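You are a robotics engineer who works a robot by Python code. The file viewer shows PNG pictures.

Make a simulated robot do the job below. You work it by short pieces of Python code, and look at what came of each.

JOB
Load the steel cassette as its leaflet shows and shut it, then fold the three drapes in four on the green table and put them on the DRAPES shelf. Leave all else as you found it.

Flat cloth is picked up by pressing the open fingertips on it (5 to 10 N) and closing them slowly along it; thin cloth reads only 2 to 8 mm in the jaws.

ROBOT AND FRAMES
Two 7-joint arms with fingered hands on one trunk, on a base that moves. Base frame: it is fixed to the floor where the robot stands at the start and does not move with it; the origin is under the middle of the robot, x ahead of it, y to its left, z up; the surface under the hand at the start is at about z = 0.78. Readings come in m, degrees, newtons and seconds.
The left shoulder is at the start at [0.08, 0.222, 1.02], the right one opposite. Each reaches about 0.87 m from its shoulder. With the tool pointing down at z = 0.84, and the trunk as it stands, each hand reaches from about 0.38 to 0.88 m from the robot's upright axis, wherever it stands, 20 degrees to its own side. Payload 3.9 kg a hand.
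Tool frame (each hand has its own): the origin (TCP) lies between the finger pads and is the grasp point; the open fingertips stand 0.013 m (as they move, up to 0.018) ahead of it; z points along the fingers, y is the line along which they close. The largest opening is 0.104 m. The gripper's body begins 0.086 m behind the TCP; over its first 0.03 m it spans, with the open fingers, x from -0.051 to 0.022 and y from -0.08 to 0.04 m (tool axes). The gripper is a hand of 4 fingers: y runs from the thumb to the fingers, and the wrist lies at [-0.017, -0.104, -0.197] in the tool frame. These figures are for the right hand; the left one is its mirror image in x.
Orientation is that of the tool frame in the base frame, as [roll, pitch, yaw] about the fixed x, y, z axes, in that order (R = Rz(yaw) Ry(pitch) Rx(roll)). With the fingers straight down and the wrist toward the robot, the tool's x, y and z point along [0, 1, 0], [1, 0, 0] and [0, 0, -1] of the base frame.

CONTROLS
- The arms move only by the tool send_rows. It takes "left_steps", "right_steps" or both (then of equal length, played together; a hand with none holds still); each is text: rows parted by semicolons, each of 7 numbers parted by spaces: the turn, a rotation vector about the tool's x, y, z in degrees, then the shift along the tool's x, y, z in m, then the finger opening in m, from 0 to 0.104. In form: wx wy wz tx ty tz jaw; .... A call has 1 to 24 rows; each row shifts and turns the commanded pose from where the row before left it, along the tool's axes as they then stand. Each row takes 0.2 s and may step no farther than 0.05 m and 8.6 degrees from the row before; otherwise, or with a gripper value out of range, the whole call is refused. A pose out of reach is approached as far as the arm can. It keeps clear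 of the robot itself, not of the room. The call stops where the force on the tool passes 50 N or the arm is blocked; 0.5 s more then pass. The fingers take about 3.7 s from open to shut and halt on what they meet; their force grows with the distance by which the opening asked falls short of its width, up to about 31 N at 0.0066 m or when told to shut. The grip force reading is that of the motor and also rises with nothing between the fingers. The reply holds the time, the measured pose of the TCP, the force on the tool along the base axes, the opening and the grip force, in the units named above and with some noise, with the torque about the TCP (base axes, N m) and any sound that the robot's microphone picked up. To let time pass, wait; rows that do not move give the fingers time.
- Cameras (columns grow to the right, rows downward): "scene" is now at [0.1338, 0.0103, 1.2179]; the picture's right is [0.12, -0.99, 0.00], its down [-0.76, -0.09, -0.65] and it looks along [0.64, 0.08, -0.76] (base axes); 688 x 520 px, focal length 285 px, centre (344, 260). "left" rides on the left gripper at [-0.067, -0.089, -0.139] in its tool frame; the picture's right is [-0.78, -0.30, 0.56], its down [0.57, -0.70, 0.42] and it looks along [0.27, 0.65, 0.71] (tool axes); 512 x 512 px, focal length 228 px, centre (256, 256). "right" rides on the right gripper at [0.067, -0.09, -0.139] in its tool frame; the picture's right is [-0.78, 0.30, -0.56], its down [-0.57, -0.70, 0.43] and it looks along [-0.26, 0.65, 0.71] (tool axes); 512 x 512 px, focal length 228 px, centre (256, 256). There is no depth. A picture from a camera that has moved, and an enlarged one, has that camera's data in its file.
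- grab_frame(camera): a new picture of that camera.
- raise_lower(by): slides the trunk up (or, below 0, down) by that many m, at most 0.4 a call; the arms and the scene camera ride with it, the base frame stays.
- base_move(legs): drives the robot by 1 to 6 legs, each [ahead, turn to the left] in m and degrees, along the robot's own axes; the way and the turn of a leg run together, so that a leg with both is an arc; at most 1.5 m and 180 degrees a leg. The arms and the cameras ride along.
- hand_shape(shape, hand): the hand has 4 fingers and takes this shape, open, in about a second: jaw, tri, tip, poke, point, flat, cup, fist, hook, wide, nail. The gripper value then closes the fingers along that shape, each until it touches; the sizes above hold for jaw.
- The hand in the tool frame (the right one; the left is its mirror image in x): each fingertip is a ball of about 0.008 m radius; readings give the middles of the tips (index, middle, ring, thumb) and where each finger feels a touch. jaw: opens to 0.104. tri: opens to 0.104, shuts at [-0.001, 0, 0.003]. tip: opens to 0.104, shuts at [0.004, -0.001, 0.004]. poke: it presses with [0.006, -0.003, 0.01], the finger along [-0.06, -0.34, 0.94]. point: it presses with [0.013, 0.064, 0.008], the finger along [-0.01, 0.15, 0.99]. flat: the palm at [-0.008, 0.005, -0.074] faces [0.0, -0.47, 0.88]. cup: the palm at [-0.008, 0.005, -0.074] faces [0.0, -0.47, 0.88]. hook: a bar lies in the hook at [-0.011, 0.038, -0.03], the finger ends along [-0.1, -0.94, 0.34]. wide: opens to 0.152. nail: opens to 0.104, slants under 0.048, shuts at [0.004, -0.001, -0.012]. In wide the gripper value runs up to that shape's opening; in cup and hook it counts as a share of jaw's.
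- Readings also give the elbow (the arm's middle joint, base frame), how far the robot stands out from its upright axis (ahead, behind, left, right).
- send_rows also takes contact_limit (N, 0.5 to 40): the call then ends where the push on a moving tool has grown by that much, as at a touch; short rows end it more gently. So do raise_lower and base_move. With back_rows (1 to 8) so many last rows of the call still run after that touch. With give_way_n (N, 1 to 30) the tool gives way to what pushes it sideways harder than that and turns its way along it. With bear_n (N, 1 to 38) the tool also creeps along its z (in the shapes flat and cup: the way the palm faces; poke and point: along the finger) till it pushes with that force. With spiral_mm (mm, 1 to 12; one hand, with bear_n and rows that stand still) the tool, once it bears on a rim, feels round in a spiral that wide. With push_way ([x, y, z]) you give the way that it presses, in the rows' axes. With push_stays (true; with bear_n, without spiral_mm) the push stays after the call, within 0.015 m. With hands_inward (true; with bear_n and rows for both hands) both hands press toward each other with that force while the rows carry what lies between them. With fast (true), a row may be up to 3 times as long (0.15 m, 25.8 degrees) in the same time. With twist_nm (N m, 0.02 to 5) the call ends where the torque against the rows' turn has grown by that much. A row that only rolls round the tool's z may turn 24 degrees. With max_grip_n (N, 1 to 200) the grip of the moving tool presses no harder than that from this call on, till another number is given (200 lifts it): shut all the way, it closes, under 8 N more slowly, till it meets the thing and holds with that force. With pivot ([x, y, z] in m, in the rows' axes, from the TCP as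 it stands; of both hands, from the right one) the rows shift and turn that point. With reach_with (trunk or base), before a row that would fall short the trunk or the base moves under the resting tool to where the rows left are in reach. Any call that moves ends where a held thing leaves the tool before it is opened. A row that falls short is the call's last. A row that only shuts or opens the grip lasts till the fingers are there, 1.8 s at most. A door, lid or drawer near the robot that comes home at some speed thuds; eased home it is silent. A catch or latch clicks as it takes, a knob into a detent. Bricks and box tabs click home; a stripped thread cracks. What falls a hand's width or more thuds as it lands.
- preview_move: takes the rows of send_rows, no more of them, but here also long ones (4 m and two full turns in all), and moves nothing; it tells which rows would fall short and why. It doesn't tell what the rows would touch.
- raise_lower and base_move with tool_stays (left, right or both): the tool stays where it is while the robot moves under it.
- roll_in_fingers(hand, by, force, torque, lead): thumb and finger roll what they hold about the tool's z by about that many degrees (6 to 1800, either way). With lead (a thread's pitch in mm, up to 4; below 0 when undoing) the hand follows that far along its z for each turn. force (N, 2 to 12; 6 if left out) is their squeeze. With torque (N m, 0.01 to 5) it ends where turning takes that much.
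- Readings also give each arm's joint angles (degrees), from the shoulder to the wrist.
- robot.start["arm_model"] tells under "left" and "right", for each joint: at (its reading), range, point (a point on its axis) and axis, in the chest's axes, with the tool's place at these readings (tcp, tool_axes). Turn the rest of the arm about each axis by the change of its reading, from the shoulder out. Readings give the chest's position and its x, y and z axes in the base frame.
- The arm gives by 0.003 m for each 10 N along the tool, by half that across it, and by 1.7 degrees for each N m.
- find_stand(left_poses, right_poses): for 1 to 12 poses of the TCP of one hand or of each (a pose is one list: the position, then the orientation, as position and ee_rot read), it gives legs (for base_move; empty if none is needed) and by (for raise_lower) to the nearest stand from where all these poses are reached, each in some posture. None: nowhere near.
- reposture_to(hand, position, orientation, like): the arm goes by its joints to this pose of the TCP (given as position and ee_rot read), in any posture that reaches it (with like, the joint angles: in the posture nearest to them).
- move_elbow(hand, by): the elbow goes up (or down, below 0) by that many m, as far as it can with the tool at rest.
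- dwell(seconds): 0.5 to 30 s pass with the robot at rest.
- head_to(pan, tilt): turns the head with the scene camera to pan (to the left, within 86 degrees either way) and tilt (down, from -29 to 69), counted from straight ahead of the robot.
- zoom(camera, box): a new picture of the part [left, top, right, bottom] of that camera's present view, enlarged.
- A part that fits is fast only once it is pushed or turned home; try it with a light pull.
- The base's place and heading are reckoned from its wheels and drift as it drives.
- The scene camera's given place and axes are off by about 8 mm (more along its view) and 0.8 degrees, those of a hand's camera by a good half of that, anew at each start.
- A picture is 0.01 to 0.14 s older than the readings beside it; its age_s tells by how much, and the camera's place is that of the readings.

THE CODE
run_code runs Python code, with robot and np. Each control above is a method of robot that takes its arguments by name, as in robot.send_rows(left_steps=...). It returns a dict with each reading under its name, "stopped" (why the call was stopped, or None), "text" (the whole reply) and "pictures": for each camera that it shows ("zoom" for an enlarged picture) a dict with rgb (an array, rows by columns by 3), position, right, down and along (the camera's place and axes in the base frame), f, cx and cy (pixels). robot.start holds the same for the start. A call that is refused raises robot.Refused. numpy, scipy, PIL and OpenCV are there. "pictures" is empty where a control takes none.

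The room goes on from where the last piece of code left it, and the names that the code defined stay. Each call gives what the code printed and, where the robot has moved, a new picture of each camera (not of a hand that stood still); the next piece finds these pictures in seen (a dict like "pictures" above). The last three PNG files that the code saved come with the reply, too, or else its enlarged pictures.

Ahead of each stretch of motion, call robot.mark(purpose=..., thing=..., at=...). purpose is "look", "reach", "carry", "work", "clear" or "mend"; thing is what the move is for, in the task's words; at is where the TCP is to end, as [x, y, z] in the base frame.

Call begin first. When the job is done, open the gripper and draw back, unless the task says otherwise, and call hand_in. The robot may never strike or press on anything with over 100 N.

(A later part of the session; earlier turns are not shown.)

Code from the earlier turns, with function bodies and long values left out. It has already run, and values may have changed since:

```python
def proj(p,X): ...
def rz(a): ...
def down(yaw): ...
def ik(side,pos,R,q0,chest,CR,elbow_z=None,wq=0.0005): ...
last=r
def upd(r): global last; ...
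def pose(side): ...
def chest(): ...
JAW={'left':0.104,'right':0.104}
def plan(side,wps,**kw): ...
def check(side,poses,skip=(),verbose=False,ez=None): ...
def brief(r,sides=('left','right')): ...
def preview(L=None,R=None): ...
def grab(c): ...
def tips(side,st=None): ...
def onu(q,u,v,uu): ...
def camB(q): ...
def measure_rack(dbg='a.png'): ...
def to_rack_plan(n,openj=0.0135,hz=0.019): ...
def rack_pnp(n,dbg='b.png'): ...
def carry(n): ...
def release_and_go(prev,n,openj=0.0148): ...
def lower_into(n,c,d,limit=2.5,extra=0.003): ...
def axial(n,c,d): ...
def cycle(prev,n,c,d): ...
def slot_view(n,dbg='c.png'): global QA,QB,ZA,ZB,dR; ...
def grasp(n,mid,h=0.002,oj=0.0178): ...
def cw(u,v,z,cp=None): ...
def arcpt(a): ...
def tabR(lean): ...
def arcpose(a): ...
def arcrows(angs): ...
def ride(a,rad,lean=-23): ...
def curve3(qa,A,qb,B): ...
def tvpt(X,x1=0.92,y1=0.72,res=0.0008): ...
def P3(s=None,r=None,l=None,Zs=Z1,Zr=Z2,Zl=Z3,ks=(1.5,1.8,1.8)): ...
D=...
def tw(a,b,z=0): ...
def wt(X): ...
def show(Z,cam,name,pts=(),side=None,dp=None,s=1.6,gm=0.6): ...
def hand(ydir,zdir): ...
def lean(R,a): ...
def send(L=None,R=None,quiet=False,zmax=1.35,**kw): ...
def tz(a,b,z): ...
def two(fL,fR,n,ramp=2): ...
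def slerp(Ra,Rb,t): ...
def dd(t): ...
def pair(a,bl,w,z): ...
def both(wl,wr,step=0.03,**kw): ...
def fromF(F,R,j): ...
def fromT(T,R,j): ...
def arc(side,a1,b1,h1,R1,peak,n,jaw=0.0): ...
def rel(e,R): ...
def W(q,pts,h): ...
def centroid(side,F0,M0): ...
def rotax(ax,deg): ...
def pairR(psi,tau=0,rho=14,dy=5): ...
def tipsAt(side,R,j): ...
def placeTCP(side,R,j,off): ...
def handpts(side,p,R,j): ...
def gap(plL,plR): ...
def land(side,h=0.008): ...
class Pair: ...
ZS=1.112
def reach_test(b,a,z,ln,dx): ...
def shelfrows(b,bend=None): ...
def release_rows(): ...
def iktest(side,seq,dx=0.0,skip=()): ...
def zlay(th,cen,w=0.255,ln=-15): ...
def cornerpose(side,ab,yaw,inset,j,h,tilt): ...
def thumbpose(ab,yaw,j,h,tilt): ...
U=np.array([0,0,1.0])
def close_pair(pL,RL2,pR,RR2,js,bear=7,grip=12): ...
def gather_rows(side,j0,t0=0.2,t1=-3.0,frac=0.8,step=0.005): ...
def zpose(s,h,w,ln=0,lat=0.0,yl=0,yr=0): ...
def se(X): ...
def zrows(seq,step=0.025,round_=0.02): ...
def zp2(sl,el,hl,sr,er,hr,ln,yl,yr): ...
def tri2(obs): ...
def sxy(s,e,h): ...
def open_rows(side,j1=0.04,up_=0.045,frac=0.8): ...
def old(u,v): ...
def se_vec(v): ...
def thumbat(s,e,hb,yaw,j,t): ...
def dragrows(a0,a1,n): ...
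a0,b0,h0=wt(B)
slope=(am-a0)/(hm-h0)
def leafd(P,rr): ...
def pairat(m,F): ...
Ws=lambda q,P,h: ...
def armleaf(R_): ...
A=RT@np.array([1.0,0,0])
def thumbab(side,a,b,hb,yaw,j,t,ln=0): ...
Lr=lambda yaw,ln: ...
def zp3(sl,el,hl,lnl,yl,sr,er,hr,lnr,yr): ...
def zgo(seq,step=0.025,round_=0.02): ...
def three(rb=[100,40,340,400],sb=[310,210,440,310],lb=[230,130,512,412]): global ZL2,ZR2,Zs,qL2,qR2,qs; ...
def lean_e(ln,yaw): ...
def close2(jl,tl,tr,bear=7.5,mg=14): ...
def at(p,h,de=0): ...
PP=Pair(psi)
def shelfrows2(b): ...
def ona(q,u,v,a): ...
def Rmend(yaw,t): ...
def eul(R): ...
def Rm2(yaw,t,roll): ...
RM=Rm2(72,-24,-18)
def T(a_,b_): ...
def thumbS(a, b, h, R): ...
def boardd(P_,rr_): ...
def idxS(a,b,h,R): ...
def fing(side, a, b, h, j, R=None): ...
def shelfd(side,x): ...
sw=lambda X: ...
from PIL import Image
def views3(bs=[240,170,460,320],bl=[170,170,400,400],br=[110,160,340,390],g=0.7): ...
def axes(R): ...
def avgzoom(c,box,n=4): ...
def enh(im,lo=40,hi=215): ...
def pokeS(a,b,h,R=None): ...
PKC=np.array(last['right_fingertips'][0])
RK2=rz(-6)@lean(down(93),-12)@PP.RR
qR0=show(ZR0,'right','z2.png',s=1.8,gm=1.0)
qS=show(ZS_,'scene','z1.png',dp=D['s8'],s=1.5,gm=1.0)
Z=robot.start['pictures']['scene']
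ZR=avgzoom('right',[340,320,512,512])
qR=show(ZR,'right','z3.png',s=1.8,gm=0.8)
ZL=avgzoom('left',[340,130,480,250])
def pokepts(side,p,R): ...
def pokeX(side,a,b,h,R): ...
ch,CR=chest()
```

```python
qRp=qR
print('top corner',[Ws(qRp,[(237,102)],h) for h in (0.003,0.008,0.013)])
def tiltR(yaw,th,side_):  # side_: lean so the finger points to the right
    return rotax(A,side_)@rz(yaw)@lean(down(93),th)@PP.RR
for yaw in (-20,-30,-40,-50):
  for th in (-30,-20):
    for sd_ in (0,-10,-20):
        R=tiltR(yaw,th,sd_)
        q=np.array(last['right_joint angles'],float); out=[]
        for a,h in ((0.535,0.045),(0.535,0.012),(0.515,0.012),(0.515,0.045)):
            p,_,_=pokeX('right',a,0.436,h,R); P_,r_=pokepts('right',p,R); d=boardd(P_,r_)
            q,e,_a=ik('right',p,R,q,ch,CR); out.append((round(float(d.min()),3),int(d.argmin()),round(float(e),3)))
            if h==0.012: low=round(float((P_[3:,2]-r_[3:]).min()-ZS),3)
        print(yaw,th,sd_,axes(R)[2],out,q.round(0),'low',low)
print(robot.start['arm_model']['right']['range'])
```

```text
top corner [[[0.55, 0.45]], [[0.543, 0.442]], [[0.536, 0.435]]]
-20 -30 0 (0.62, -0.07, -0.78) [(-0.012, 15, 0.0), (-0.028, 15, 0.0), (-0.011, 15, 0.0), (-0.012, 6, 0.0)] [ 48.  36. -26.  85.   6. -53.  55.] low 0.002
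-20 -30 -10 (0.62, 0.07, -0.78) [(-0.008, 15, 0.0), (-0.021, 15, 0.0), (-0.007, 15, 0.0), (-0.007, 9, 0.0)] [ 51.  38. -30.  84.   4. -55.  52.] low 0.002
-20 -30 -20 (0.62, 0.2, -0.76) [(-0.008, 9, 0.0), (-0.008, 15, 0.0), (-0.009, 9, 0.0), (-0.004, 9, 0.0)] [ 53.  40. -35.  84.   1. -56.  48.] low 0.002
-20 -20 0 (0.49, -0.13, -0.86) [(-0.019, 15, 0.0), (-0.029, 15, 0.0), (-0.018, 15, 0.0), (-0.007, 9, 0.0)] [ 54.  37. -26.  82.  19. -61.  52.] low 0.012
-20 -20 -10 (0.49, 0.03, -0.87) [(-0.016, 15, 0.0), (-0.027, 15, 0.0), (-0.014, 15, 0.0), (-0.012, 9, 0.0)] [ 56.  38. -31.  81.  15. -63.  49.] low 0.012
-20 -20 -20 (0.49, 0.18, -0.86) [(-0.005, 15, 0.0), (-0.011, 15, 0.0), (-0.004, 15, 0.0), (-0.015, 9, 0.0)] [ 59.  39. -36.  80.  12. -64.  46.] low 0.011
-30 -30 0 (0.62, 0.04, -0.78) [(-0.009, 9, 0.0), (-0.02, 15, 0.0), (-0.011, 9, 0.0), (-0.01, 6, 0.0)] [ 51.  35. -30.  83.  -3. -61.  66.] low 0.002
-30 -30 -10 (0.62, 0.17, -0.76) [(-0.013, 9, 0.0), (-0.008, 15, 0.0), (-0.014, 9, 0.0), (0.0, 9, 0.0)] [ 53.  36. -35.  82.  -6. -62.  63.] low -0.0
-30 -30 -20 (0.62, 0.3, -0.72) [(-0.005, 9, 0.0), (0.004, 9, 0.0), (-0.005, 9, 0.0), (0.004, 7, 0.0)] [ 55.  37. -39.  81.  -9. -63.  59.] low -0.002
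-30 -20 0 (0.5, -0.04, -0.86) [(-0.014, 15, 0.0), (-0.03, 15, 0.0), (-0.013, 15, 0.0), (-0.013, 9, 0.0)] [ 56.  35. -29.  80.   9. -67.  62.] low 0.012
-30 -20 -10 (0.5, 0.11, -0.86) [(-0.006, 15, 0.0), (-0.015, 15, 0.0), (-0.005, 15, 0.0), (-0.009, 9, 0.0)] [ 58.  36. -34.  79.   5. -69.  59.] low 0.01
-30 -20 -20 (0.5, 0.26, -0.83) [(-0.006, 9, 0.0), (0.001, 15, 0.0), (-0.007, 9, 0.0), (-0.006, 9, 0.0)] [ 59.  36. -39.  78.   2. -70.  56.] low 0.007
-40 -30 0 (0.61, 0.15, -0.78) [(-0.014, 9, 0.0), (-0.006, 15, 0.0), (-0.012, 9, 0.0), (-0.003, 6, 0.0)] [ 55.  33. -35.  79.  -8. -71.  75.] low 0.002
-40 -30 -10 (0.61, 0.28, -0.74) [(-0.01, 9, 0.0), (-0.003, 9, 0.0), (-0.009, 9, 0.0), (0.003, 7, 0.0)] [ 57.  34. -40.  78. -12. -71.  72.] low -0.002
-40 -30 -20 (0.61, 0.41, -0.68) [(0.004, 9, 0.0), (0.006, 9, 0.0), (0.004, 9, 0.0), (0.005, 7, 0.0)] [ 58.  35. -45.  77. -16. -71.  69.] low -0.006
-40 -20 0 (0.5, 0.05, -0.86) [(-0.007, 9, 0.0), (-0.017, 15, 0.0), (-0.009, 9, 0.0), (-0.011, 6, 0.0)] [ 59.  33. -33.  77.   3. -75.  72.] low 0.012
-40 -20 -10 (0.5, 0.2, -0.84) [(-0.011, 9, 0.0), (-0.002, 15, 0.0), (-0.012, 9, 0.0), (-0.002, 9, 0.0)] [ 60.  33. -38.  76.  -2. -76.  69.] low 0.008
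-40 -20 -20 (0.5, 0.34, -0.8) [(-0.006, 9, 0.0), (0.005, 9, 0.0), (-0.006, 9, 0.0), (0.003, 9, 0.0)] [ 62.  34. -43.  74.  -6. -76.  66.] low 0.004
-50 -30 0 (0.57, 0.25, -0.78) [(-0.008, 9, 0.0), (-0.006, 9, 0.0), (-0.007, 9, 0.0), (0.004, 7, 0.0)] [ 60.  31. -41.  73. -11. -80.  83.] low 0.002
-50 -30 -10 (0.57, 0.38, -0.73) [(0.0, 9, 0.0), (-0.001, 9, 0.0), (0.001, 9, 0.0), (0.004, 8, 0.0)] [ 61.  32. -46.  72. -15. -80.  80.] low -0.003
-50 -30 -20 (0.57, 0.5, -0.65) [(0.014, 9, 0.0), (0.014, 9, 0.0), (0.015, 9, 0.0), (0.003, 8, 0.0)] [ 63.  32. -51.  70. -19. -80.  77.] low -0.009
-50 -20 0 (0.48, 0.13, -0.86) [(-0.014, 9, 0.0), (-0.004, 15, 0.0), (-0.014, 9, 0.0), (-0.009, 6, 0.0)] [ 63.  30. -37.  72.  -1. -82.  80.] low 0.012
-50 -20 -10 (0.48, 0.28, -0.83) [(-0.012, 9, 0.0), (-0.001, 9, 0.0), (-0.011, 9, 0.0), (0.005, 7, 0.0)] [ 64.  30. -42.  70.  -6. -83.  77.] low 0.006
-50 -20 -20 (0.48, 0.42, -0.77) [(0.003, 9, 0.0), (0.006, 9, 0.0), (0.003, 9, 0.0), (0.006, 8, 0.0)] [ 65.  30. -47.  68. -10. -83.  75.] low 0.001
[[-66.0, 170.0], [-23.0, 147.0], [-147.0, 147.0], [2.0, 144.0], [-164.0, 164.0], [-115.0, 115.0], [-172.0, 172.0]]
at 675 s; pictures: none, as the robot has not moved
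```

```python
print([l for l in last['text'].split('\n') if l.startswith(('stands out','robot x','chest','trunk'))])
Rend=rz(-8)@lean(down(93),-28)@PP.RR
wr=[pokeS(0.521,0.281,0.04,RK2),pokeS(0.47,0.30,0.07,RK2),pokeS(0.36,0.36,0.075,slerp(RK2,Rend,0.6)),pokeS(0.29,0.47,0.02,Rend),pokeS(0.28,0.56,-0.07,Rend)]
wl=[fing('left',0.393,0.212,0.012,0.075),fing('left',0.39,0.212,0.03,0.075),fing('left',0.385,0.21,0.06,0.075),fing('left',0.38,0.205,0.10,0.075,lean(down(93),-32)@PP.RL),fing('left',0.38,0.20,0.13,0.075,lean(down(93),-26)@PP.RL)]
Rr=plan('right',wr,step=0.035)
n=len(Rr)
L=plan('left',wl,n=n,step=0.035)
print(n,len(L))
print('gap',gap(L,[(p,R,0) for p,R,j in Rr]))
print('board',[round(float(boardd(*pokepts('right',p,R)).min()),3) for p,R,j in Rr])
print('shelfL',[round(float(shelfd('left',x).min()),3) for x in L])
print([sw(p) for p,_,_ in Rr])
w=check('right',Rr); w=check('left',L)
preview(L=L,R=Rr)
```

```text
['trunk travel left (down, up): [-0.667, 0.273]', 'robot x, y, heading: [-0.0286, 0.3679, 3.6]', 'stands out: [0.85, 0.24, 0.32, 0.35]', 'chest position: [-0.0308, 0.3682, 1.2143]', 'chest axes: [[0.9983, 0.0591, 0.0], [-0.0591, 0.9983, -0.0001], [0.0, 0.0001, 1.0]]']
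16 16
gap [0.069 0.075 0.076 0.083 0.088 0.092 0.106 0.11  0.128 0.154 0.186 0.221
 0.258 0.297 0.324 0.337]
board [0.096, 0.092, 0.084, 0.079, 0.077, 0.079, 0.088, 0.092, 0.098, 0.098, 0.101, 0.098, 0.089, 0.079, 0.073, 0.07]
shelfL [0.003, 0.009, 0.019, 0.028, 0.037, 0.046, 0.05, 0.054, 0.058, 0.064, 0.071, 0.078, 0.086, 0.094, 0.1, 0.103]
[[0.521, 0.288, 0.03], [0.508, 0.294, 0.046], [0.481, 0.304, 0.063], [0.452, 0.318, 0.071], [0.422, 0.334, 0.073], [0.393, 0.35, 0.074], [0.365, 0.369, 0.073], [0.344, 0.393, 0.064], [0.328, 0.419, 0.051], [0.311, 0.445, 0.037], [0.296, 0.472, 0.023], [0.288, 0.497, 0.002], [0.285, 0.521, -0.021], [0.283, 0.544, -0.045], [0.281, 0.56, -0.061], [0.28, 0.568, -0.069]]
end q [-11.  46.   7. 128.  33. -40.  29.] {'table': (0.21, 'elbow', 8), 'shelf': (0.041, 'hand', 0), 'shelf2': (0.3, 'cam', 0), 'wall': (0.049, 'hand', 0), 'cass': (0.242, 'hand', 15), 'model': (0.489, 'cam', 0), 'leaflet': (0.053, 'hand', 6), 'leaflet2': (0.336, 'cam', 0)}
end q [ 45.  13. -21. 116.   8. -82.  41.] {'table': (0.134, 'elbow', 0), 'shelf': (0.013, 'hand', 0), 'shelf2': (0.188, 'hand', 0), 'wall': (0.234, 'hand', 0), 'cass': (0.409, 'cam', 0), 'model': (0.086, 'elbow', 3), 'leaflet': (0.247, 'hand', 0), 'leaflet2': (0.25, 'hand', 15)}
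every row is in reach
left fingertips at the last pose, as now bent (base frame): [[0.635, 0.408, 1.245], [0.639, 0.429, 1.24], [0.569, 0.466, 1.255], [0.559, 0.421, 1.195]]
right fingertips at the last pose, as now bent (base frame): [[0.559, 0.065, 1.041], [0.533, 0.036, 1.074], [0.528, 0.016, 1.074], [0.532, 0.055, 1.073]]
at 675 s; pictures: scene
```

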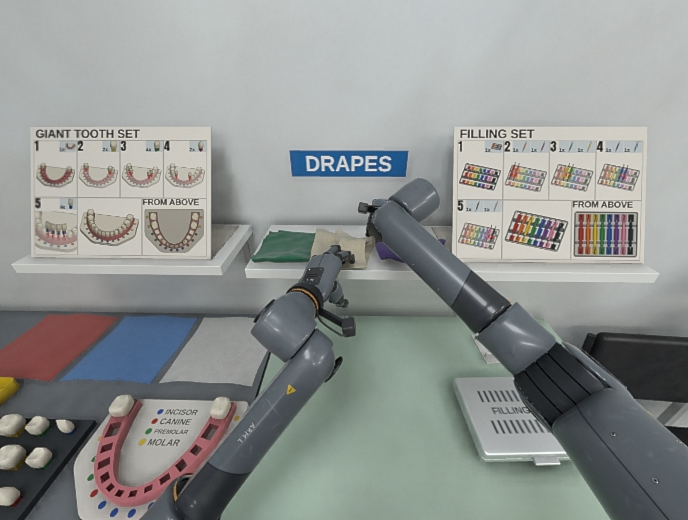

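```python
wl=[fing('left',0.393,0.212,0.012,0.075),fing('left',0.391,0.212,0.03,0.075),fing('left',0.388,0.212,0.06,0.075),fing('left',0.385,0.215,0.10,0.075,lean(down(93),-32)@PP.RL),fing('left',0.385,0.22,0.125,0.075,lean(down(93),-28)@PP.RL)]
L=plan('left',wl,n=n,step=0.035)
print('gap',gap(L,[(p,R,0) for p,R,j in Rr]).min(),min(float(shelfd('left',x).min()) for x in L[1:]))
robot.mark(purpose='clear',thing='beige drape',at=list(map(float,Rr[-1][0])))
r=send(L=L,R=Rr)
ZS_=avgzoom('scene',[340,205,460,295]); qS=show(ZS_,'scene','z1.png',dp=D['s8'],s=1.6,gm=0.8)
ZL=avgzoom('left',[230,230,512,512]); qL=show(ZL,'left','z2.png',s=1.8,gm=0.7)
```

```text
gap 0.069 0.00901782803073726
t=678.7 stop=None
 left p=[0.6038, 0.4004, 1.2158] rot=[144.5, 14.2, 78.9] F=[-1.0, 0.6, 0.4] M=[0.04, -0.05, -0.01] open=0.0754 grip=0.1 q=[45.2, 13.2, -24.7, 114.5, 5.0, -77.8, 44.2] elbow=[0.2618, 0.63, 1.035]
 right p=[0.5582, 0.0575, 1.0418] rot=[144.3, -10.8, 98.6] F=[0.2, 0.8, -0.7] M=[-0.01, -0.05, -0.13] open=0.0 grip=0.0 q=[-11.7, 48.5, 6.6, 128.2, 31.6, -37.6, 32.3] elbow=[0.04, -0.0699, 1.025]
  | left joints allow a turn about the tool's z of: [230.0, -70.0]
  | right joints allow a turn about the tool's z of: [130.0, -20.0]
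at 679 s; pictures: scene, right, left, z1.png, z2.png
```

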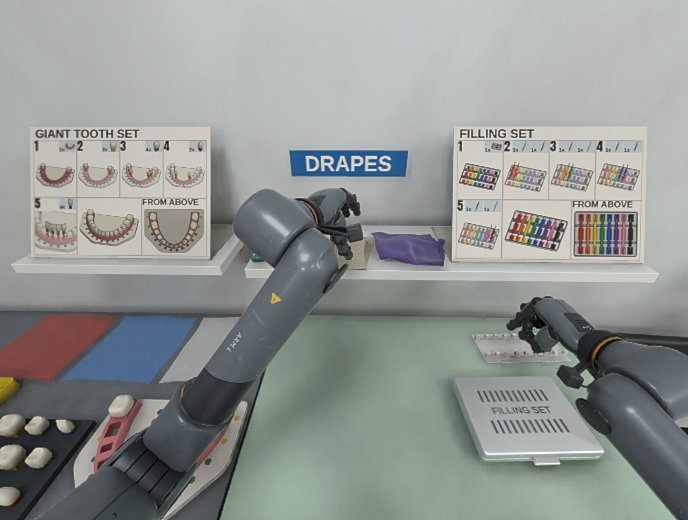

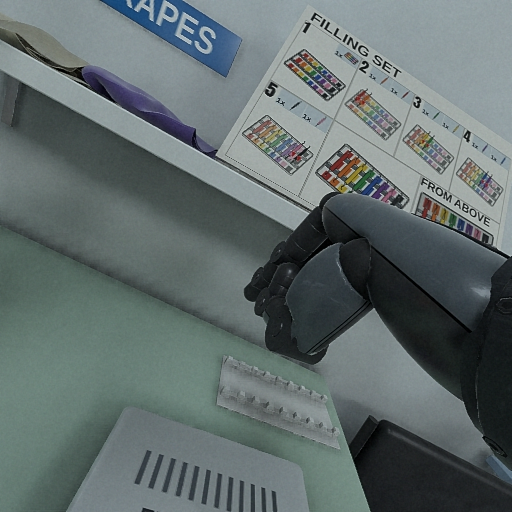

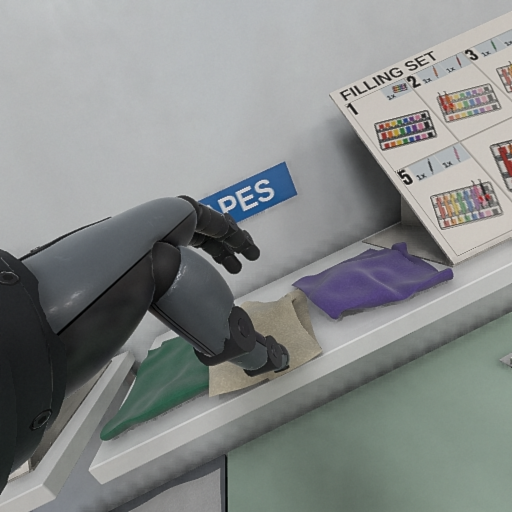

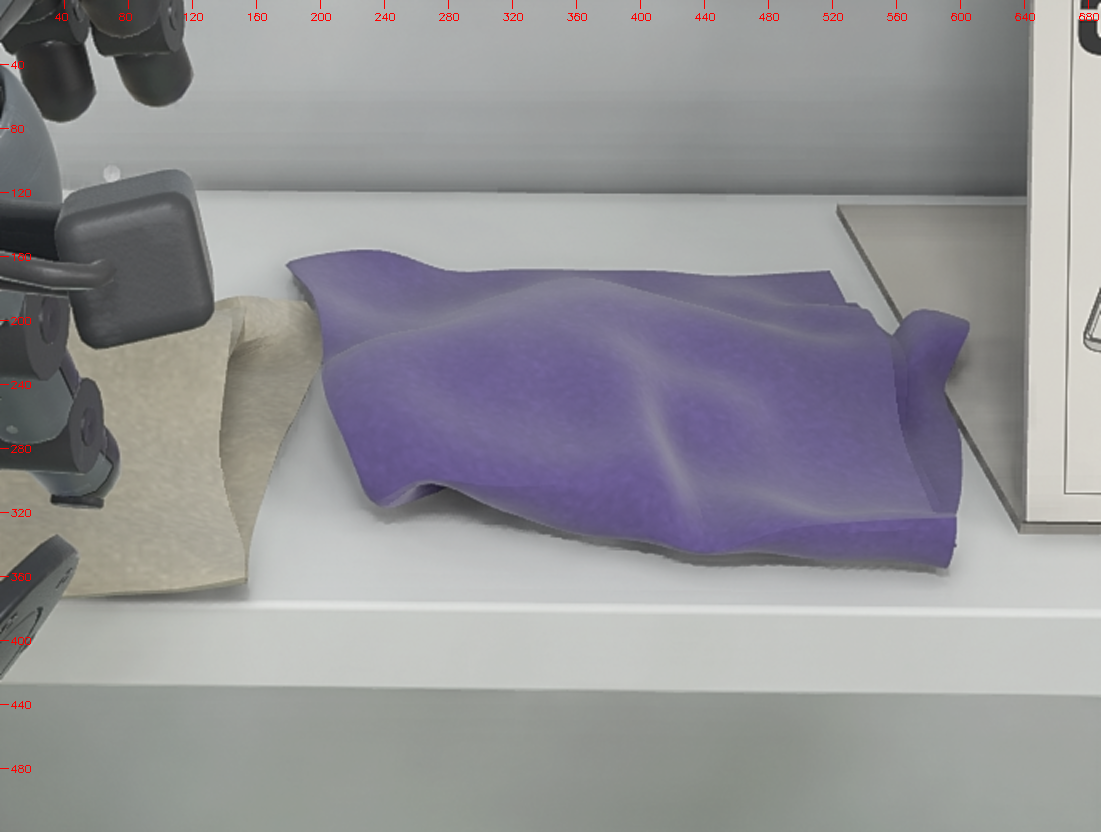

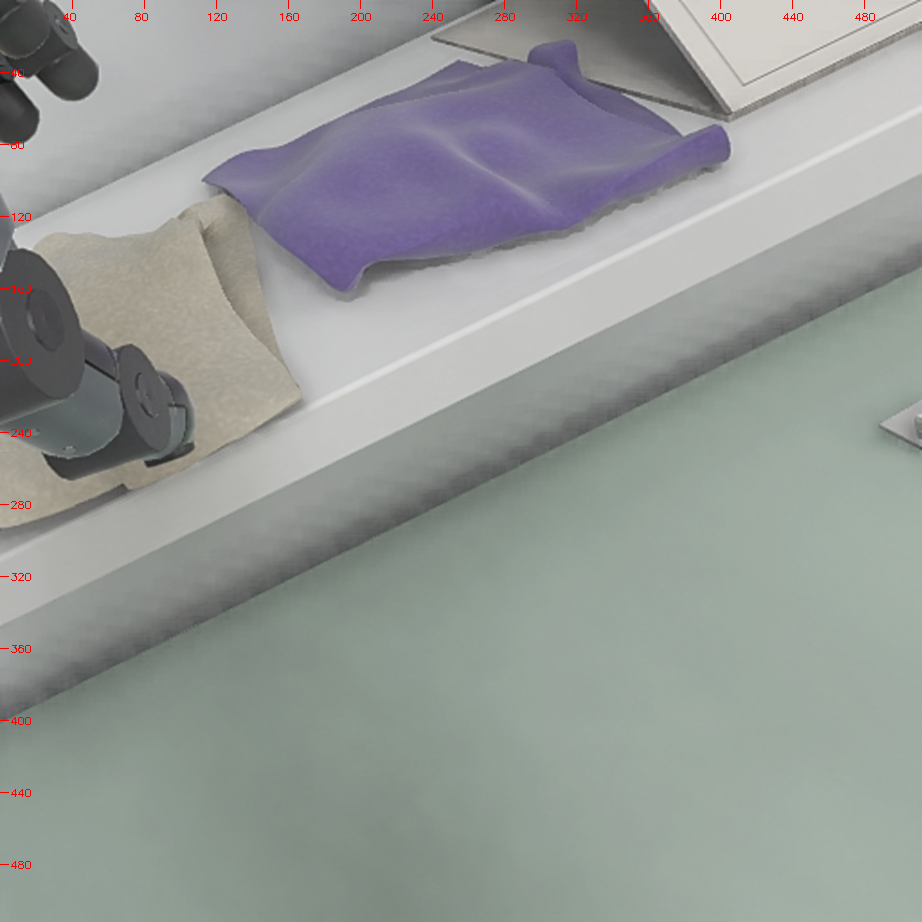

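```python
ZS2=avgzoom('scene',[422,225,454,249]); ZS2['rgb']=enh(ZS2['rgb'],40,215); qS2=show(ZS2,'scene','z1.png',dp=D['s8'],s=1.4,gm=0.9)
ZL2=avgzoom('left',[360,228,430,280]); ZL2['rgb']=enh(ZL2['rgb'],30,190); qL2=show(ZL2,'left','z2.png',s=1.8,gm=0.9)
print('top',T((qS,518,169),(qL,255,33)),'low',T((qS,605,200),(qL,319,24)),'low far',T((qS,572,194),(qL,296,26)))
print('plate',T((qS,523,128),(qL,239,22)),T((qS,637,326),(qL,405,63)))
print(Ws(qS,[(523,128),(637,326)],0.004),Ws(qS,[(518,169),(537,189),(542,193)],0.002))
```

```text
top ([0.579, 0.459, -0.012], [0.0025, 0.0025]) low ([0.506, 0.477, 0.006], [0.0043, 0.0043]) low far ([0.524, 0.468, 0.003], [0.0021, 0.0021])
plate ([0.64, 0.478, -0.018], [0.0032, 0.0032]) ([0.419, 0.467, -0.005], [0.0025, 0.0025])
[[0.598, 0.464], [0.409, 0.463]] [[0.556, 0.452], [0.534, 0.455], [0.53, 0.457]]
at 679 s; pictures: z1.png, z2.png
```

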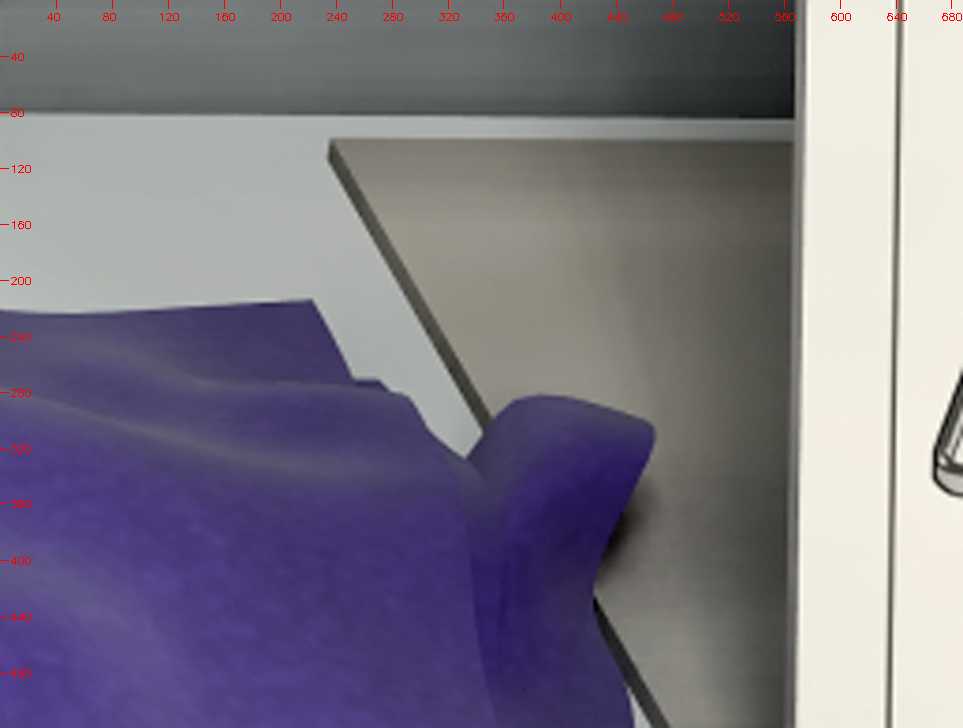

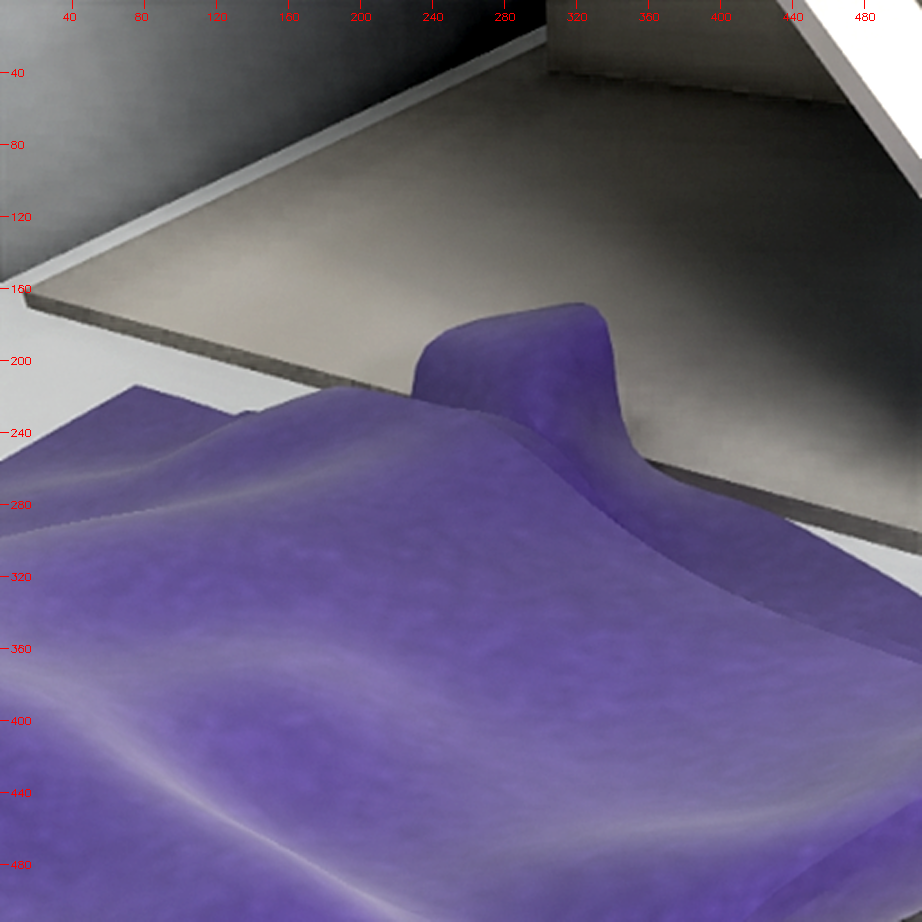

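```python
ch,CR=chest()
for turn,dx,dzz in [(0,0,0),(-10,0,0),(-15,0,0),(-20,0,0),(0,0.06,0),(-10,0.04,0),(-15,0,0.08)]:
    CR2=rz(turn)@CR; ch2=ch+CR2[:,0]*dx+U*dzz
    for th,dy in [(-20,-15),(-20,-30)]:
        R=rz(dy)@lean(down(93),th)@PP.RL
        q=np.array(last['left_joint angles'],float); out=[]
        for a,b,h in ((0.42,0.28,0.11),(0.47,0.37,0.07),(0.495,0.44,0.05),(0.497,0.465,0.016),(0.53,0.465,0.016)):
            p,_,_=pokeX('left',a,b,h,R); P_,r_=pokepts('left',p,R); d=boardd(P_,r_)
            q,e,_a=ik('left',p,R,q,ch2,CR2); out.append((round(float(d.min()),3),int(d.argmin()),round(float(e),3)))
        print(turn,dx,dzz,th,dy,out[2:],q.round(0),'low',round(float((P_[3:,2]-r_[3:]).min()-ZS),3))
print(robot.start['arm_model']['left']['range'])
```

```text
0 0 0 -20 -15 [(0.026, 10, 0.0), (0.018, 3, 0.003), (0.037, 13, 0.025)] [ 100.   -5. -103.   21.   89.  -15.   52.] low 0.016
0 0 0 -20 -30 [(0.03, 10, 0.009), (0.022, 3, 0.016), (0.034, 5, 0.037)] [ 95.  -2. -65.  21.  91. -22.   6.] low 0.016
-10 0 0 -20 -15 [(0.026, 10, 0.0), (0.018, 3, 0.0), (0.037, 13, 0.0)] [ 84.  -0. -26.  26.  29. -35.  30.] low 0.016
-10 0 0 -20 -30 [(0.03, 10, 0.0), (0.022, 3, 0.0), (0.034, 5, 0.009)] [ 92.   8. -57.  21.  91. -29.  -1.] low 0.016
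-15 0 0 -20 -15 [(0.026, 10, 0.0), (0.018, 3, 0.0), (0.037, 13, 0.0)] [ 73.   7. -21.  44.  20. -43.  33.] low 0.016
-15 0 0 -20 -30 [(0.03, 10, 0.0), (0.022, 3, 0.0), (0.034, 5, 0.0)] [ 81.   8. -14.  30.  48. -42.  -2.] low 0.016
-20 0 0 -20 -15 [(0.026, 10, 0.0), (0.018, 3, 0.0), (0.037, 13, 0.0)] [ 66.  12. -17.  55.  17. -48.  33.] low 0.016
-20 0 0 -20 -30 [(0.03, 10, 0.0), (0.022, 3, 0.0), (0.034, 5, 0.0)] [ 70.  13. -10.  47.  40. -48.   4.] low 0.016
0 0.06 0 -20 -15 [(0.026, 10, 0.0), (0.018, 3, 0.0), (0.037, 13, 0.0)] [ 81.  -9. -31.  37.  23. -40.  38.] low 0.016
0 0.06 0 -20 -30 [(0.03, 10, 0.0), (0.022, 3, 0.0), (0.034, 5, 0.001)] [ 96.  -3. -58.  21.  91. -30.   2.] low 0.016
-10 0.04 0 -20 -15 [(0.026, 10, 0.0), (0.018, 3, 0.0), (0.037, 13, 0.0)] [ 69.   3. -25.  53.  17. -47.  37.] low 0.016
-10 0.04 0 -20 -30 [(0.03, 10, 0.0), (0.022, 3, 0.0), (0.034, 5, 0.0)] [ 74.   4. -17.  46.  41. -46.   8.] low 0.016
-15 0 0.08 -20 -15 [(0.026, 10, 0.0), (0.018, 3, 0.0), (0.037, 13, 0.0)] [ 67.   4. -23.  40.  17. -35.  34.] low 0.016
-15 0 0.08 -20 -30 [(0.03, 10, 0.0), (0.022, 3, 0.0), (0.034, 5, 0.0)] [ 78.   6. -18.  24.  55. -34.  -9.] low 0.016
[[-66.0, 170.0], [-23.0, 147.0], [-147.0, 147.0], [2.0, 144.0], [-164.0, 164.0], [-115.0, 115.0], [-172.0, 172.0]]
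at 679 s; pictures: none, as the robot has not moved
```

```python
RKL=rz(-20)@lean(down(93),-20)@PP.RL
robot.mark(purpose='mend',thing='purple drape',at=list(map(float,pokeX('left',0.497,0.465,0.016,RKL)[0])))
r=robot.hand_shape(shape='poke',hand='left'); upd(r); JAW['left']=0.104
r=robot.base_move(legs=[[0,-17]]); upd(r); brief(r)
print([l for l in last['text'].split('\n') if l.startswith(('robot x','chest'))])
print([sw(X) for X in tips('left')], last['left_fingertips'])
Zl=avgzoom('left',[200,200,420,420]); qL=show(Zl,'left','z2.png',s=1.8,gm=0.7,pts=[tz(0.598,0.464,ZS+0.004),tz(0.409,0.463,ZS+0.004)])
Z=grab('scene'); qS=show(Z,'scene','z1.png',dp=D['s8'],pts=[tz(0.598,0.464,ZS+0.004),tz(0.409,0.463,ZS+0.004)])
```

```text
t=682.3 stop=None
 left p=[0.585, 0.2095, 1.2152] rot=[144.5, 14.1, 61.5] F=[-0.8, 0.9, 0.3] M=[0.02, -0.08, -0.01] open=0.0 grip=0.1 q=[45.1, 13.2, -24.7, 114.4, 5.0, -77.6, 44.2] elbow=[0.3271, 0.5309, 1.035]
 right p=[0.4385, -0.1047, 1.0416] rot=[144.4, -10.8, 81.0] F=[0.8, 1.0, -0.7] M=[-0.05, -0.03, -0.16] open=0.0 grip=0.1 q=[-11.8, 48.5, 6.6, 128.2, 31.6, -37.7, 32.3] elbow=[-0.0951, -0.072, 1.0249]
['robot x, y, heading: [-0.0304, 0.3678, -14.1]', 'chest position: [-0.0304, 0.3682, 1.2141]', 'chest axes: [[0.9701, -0.2426, -0.0003], [0.2426, 0.9701, -0.0001], [0.0003, 0.0001, 1.0]]']
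[[0.313, 0.424, 0.102], [0.3, 0.385, 0.135], [0.304, 0.364, 0.135], [0.291, 0.402, 0.134]] [[-0.0069, 0.0008, 0.0042], [0.0112, -0.0027, -0.0453], [0.0301, -0.0064, -0.0545], [-0.008, -0.0053, -0.0403]]
at 682 s; pictures: scene, right, left, z2.png, z1.png
```

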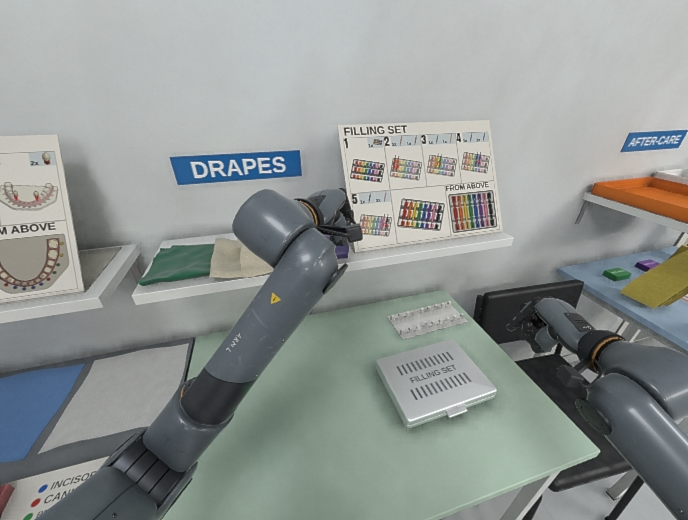

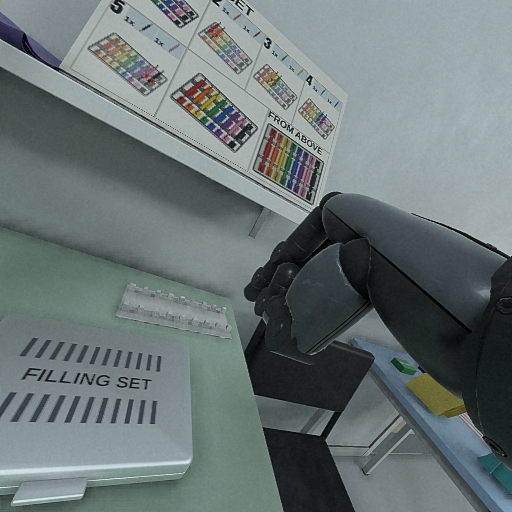

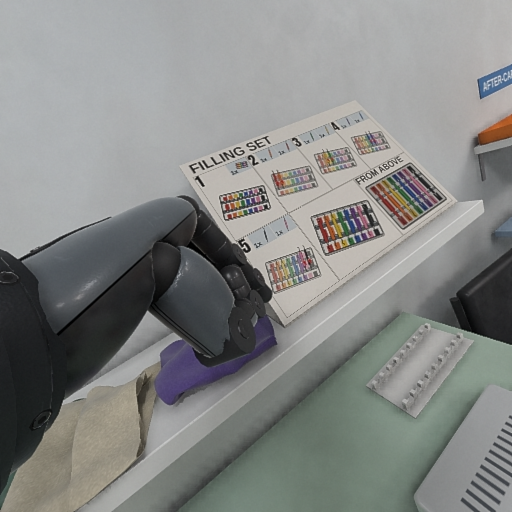

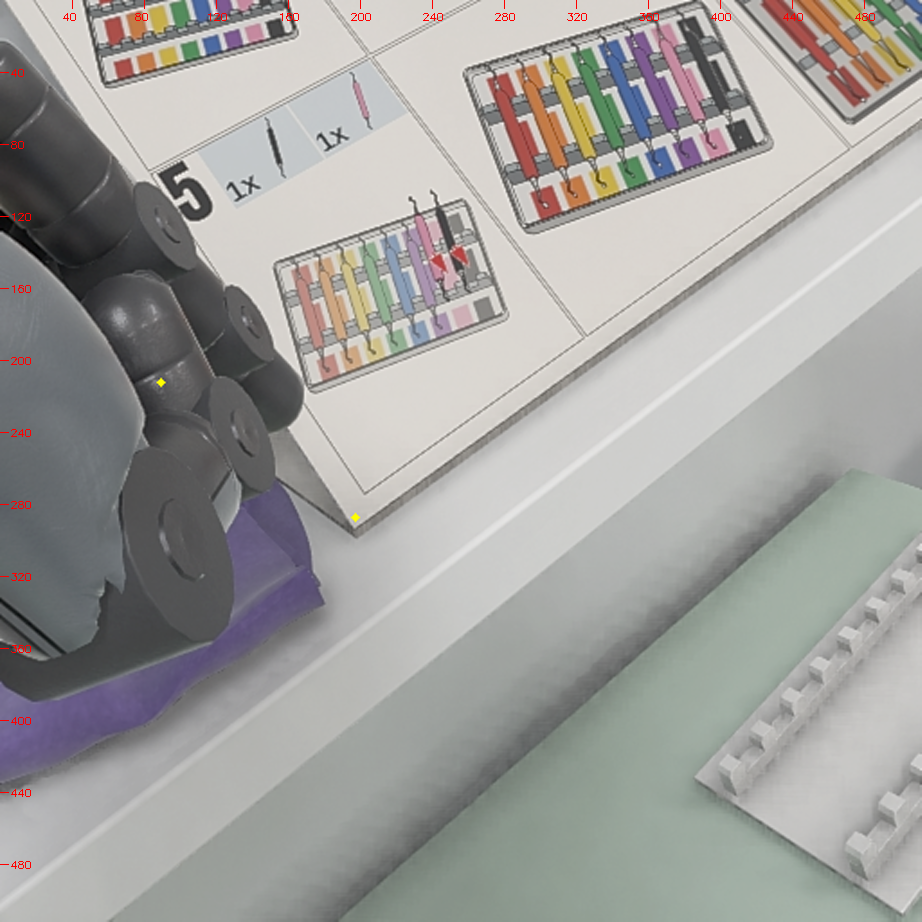

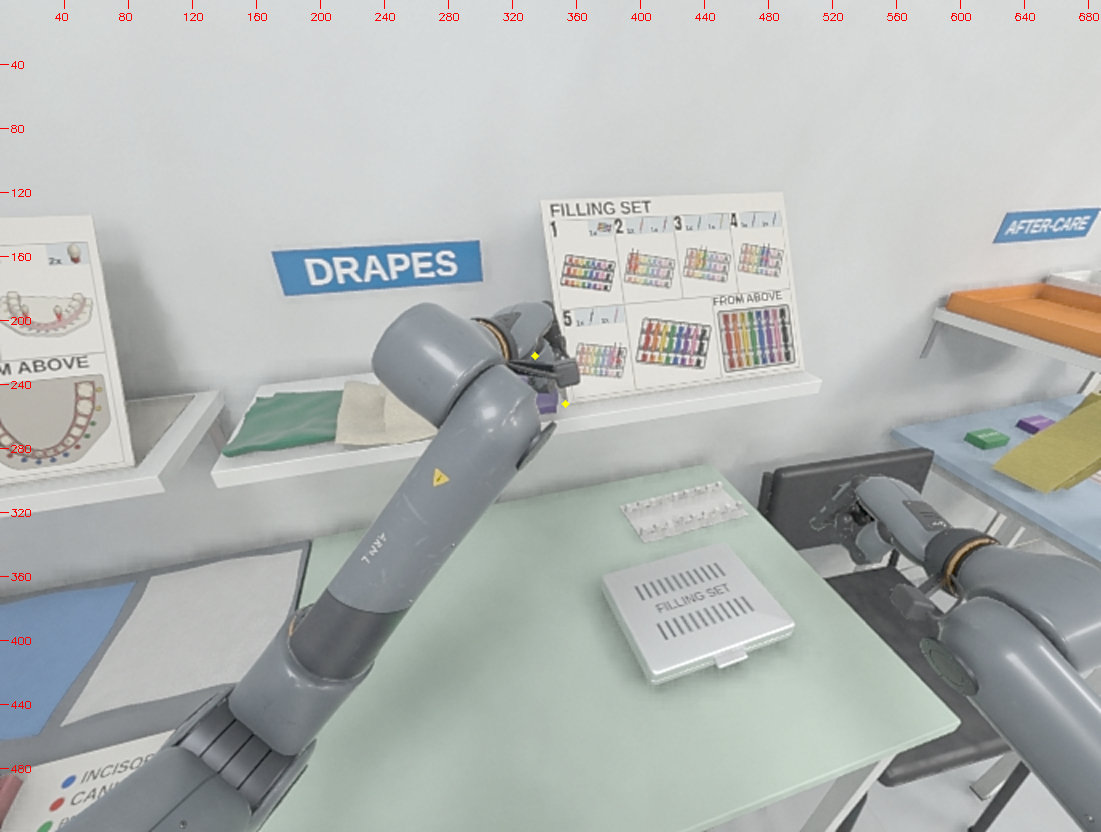

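```python
PKL=np.array(last['left_fingertips'][0])
def pokeL(a,b,h,R=None):
    R=RKL if R is None else R
    return (tz(a,b,ZS+h)-R@PKL,R,0.104)
Rn=pose('left')[1]
L=plan('left',[pokeL(0.40,0.41,0.085,slerp(Rn,RKL,0.5)),pokeL(0.47,0.415,0.065),pokeL(0.503,0.435,0.05)],step=0.028)
print(len(L),[round(float(boardd(*pokepts('left',p,R)).min()),3) for p,R,j in L])
w=check('left',L)
p,R,_=L[-1]; print('cam',sw(p+R@np.array([-0.067,-0.089,-0.139])))
preview(L=L)
```

```text
10 [0.126, 0.112, 0.092, 0.074, 0.058, 0.045, 0.04, 0.038, 0.034, 0.035]
end q [ 64.  15. -18.  67.  26. -55.  28.] {'table': (0.192, 'elbow', 0), 'shelf': (0.063, 'hand', 9), 'shelf2': (0.227, 'fore', 7), 'wall': (0.06, 'hand', 9), 'cass': (0.407, 'fore', 0), 'model': (0.153, 'elbow', 0), 'leaflet': (0.026, 'hand', 9), 'leaflet2': (0.292, 'elbow', 6)}
cam [0.361, 0.388, 0.149]
every row is in reach
left fingertips at the last pose, as now bent (base frame): [[0.774, 0.201, 1.162], [0.765, 0.238, 1.198], [0.768, 0.259, 1.199], [0.756, 0.221, 1.198]]
at 682 s; pictures: scene
```

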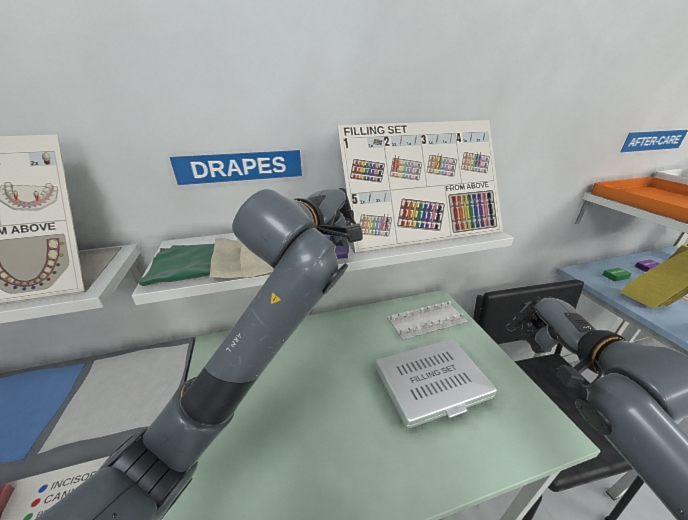

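```python
robot.mark(purpose='mend',thing='purple drape',at=list(map(float,L[-1][0])))
r=send(L=L)
print([sw(X) for X in tips('left')], last['left_fingertips'])
Zl=avgzoom('left',[220,250,360,390]); Zl['rgb']=enh(Zl['rgb'],10,170); qL=show(Zl,'left','z2.png',s=1.8,gm=0.8,pts=[tz(0.598,0.464,ZS+0.004),tz(0.409,0.463,ZS+0.004),tz(0.495,0.468,ZS+0.004),tz(0.553,0.451,ZS+0.003)])
```

```text
t=684.8 stop=None
 left p=[0.7757, 0.2083, 1.1635] rot=[152.6, 15.5, 60.9] F=[-0.6, 0.8, 0.4] M=[0.01, -0.08, -0.01] open=0.0 grip=0.1 q=[63.7, 14.9, -17.5, 66.5, 26.3, -55.4, 27.3] elbow=[0.3738, 0.504, 1.1213]
  | left joints allow a turn about the tool's z of: [50.0, -70.0]
[[0.502, 0.435, 0.052], [0.497, 0.397, 0.086], [0.501, 0.377, 0.087], [0.489, 0.414, 0.085]] [[-0.0071, 0.0001, 0.0022], [0.0112, -0.0027, -0.0453], [0.0301, -0.0064, -0.0545], [-0.006, -0.0033, -0.0393]]
at 685 s; pictures: scene, left, z2.png
```

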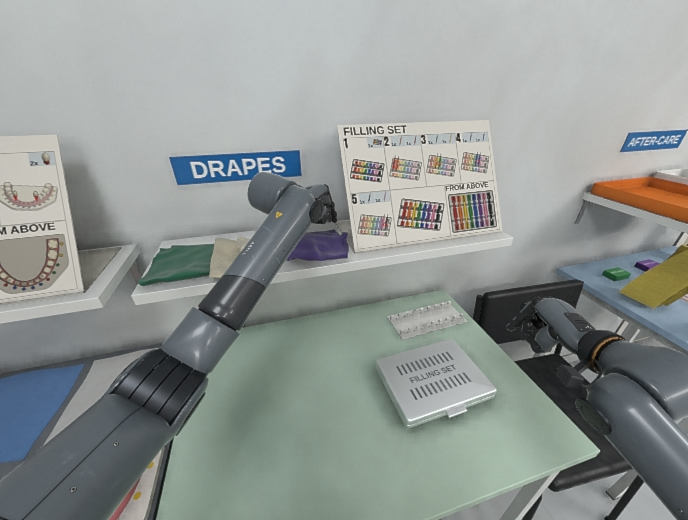

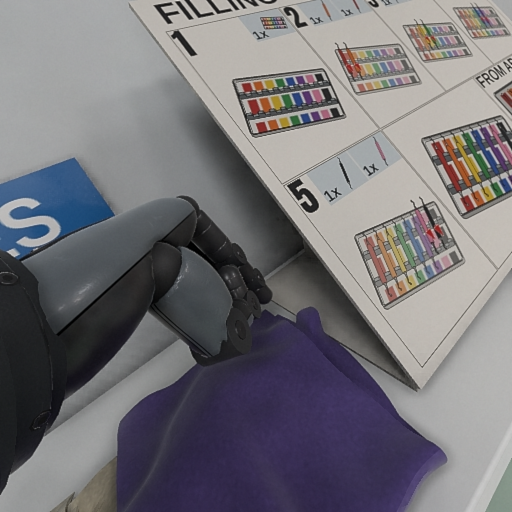

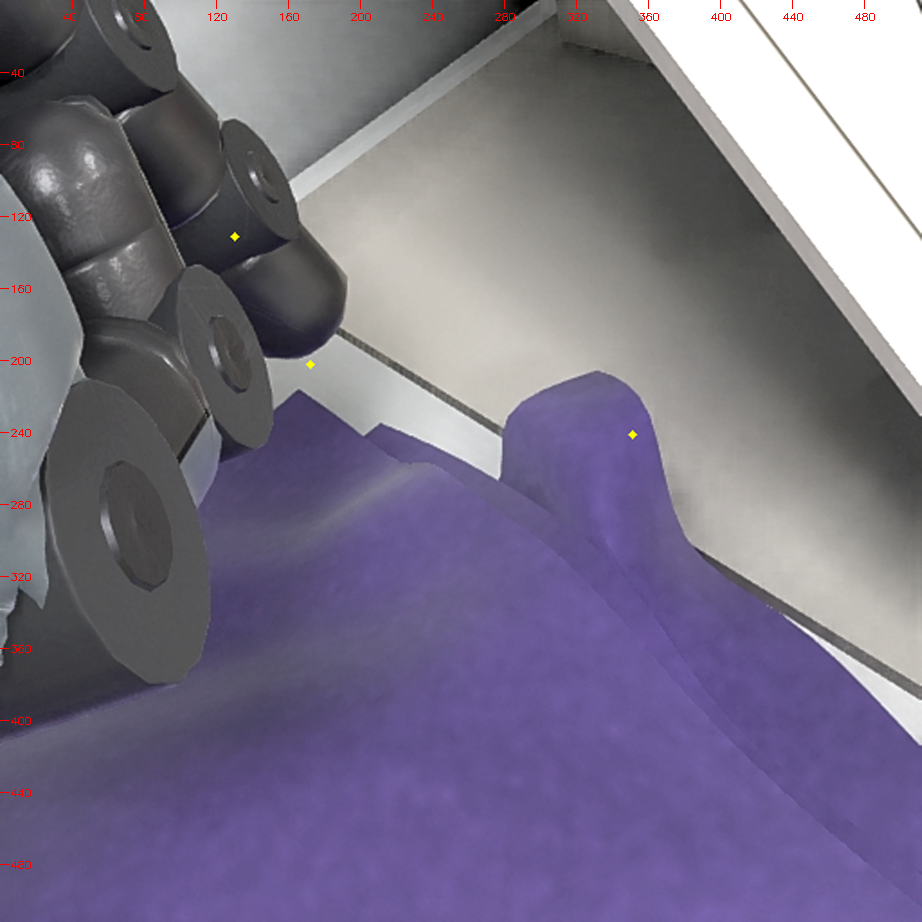

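```python
Zf_=avgzoom('left',[380,350,460,430]); qf_=show(Zf_,'left','z3.png',s=1.2,gm=0.7)
Zs_=avgzoom('scene',[305,205,365,265]); Zs_['rgb']=enh(Zs_['rgb'],30,215); qs_=show(Zs_,'scene','z1.png',dp=D['s8'],s=1.5,gm=0.9)
for h in (-0.004,0,0.004):
    print(h,'top',Ws(qL,[(166,217),(211,235)],h),'plate edge',Ws(qL,[(190,182),(278,239),(390,304),(510,385)],h+0.003))
for h in (0.005,0.01,0.015,0.02,0.025):
    print(h,'arch',Ws(qL,[(331,206),(360,228),(282,232),(383,300)],h))
print('peak',T((qL,345,212),(qL2,322,169)),'topc',T((qL,166,217),(qL2,75,214)),'c2',T((qL,211,235),(qL2,138,228)))
print(qL['position'] if False else sw(qL['position']))
```

```text
-0.004 top [[0.559, 0.449], [0.539, 0.452]] plate edge [[0.561, 0.462], [0.517, 0.461], [0.479, 0.461], [0.447, 0.46]]
0 top [[0.553, 0.447], [0.534, 0.45]] plate edge [[0.556, 0.46], [0.513, 0.459], [0.475, 0.459], [0.444, 0.458]]
0.004 top [[0.548, 0.445], [0.53, 0.449]] plate edge [[0.55, 0.458], [0.509, 0.457], [0.472, 0.457], [0.442, 0.456]]
0.005 arch [[0.507, 0.474], [0.495, 0.472], [0.512, 0.46], [0.476, 0.458]]
0.01 arch [[0.502, 0.47], [0.491, 0.469], [0.507, 0.457], [0.472, 0.456]]
0.015 arch [[0.497, 0.467], [0.486, 0.466], [0.501, 0.455], [0.468, 0.453]]
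0.02 arch [[0.492, 0.464], [0.481, 0.463], [0.496, 0.452], [0.463, 0.451]]
0.025 arch [[0.487, 0.461], [0.476, 0.46], [0.49, 0.449], [0.459, 0.448]]
peak ([0.501, 0.473, 0.007], [0.0004, 0.0004]) topc ([0.562, 0.45, -0.006], [0.0, 0.0]) c2 ([0.545, 0.454, -0.009], [0.0001, 0.0001])
[0.357, 0.385, 0.149]
at 685 s; pictures: z3.png, z1.png
```

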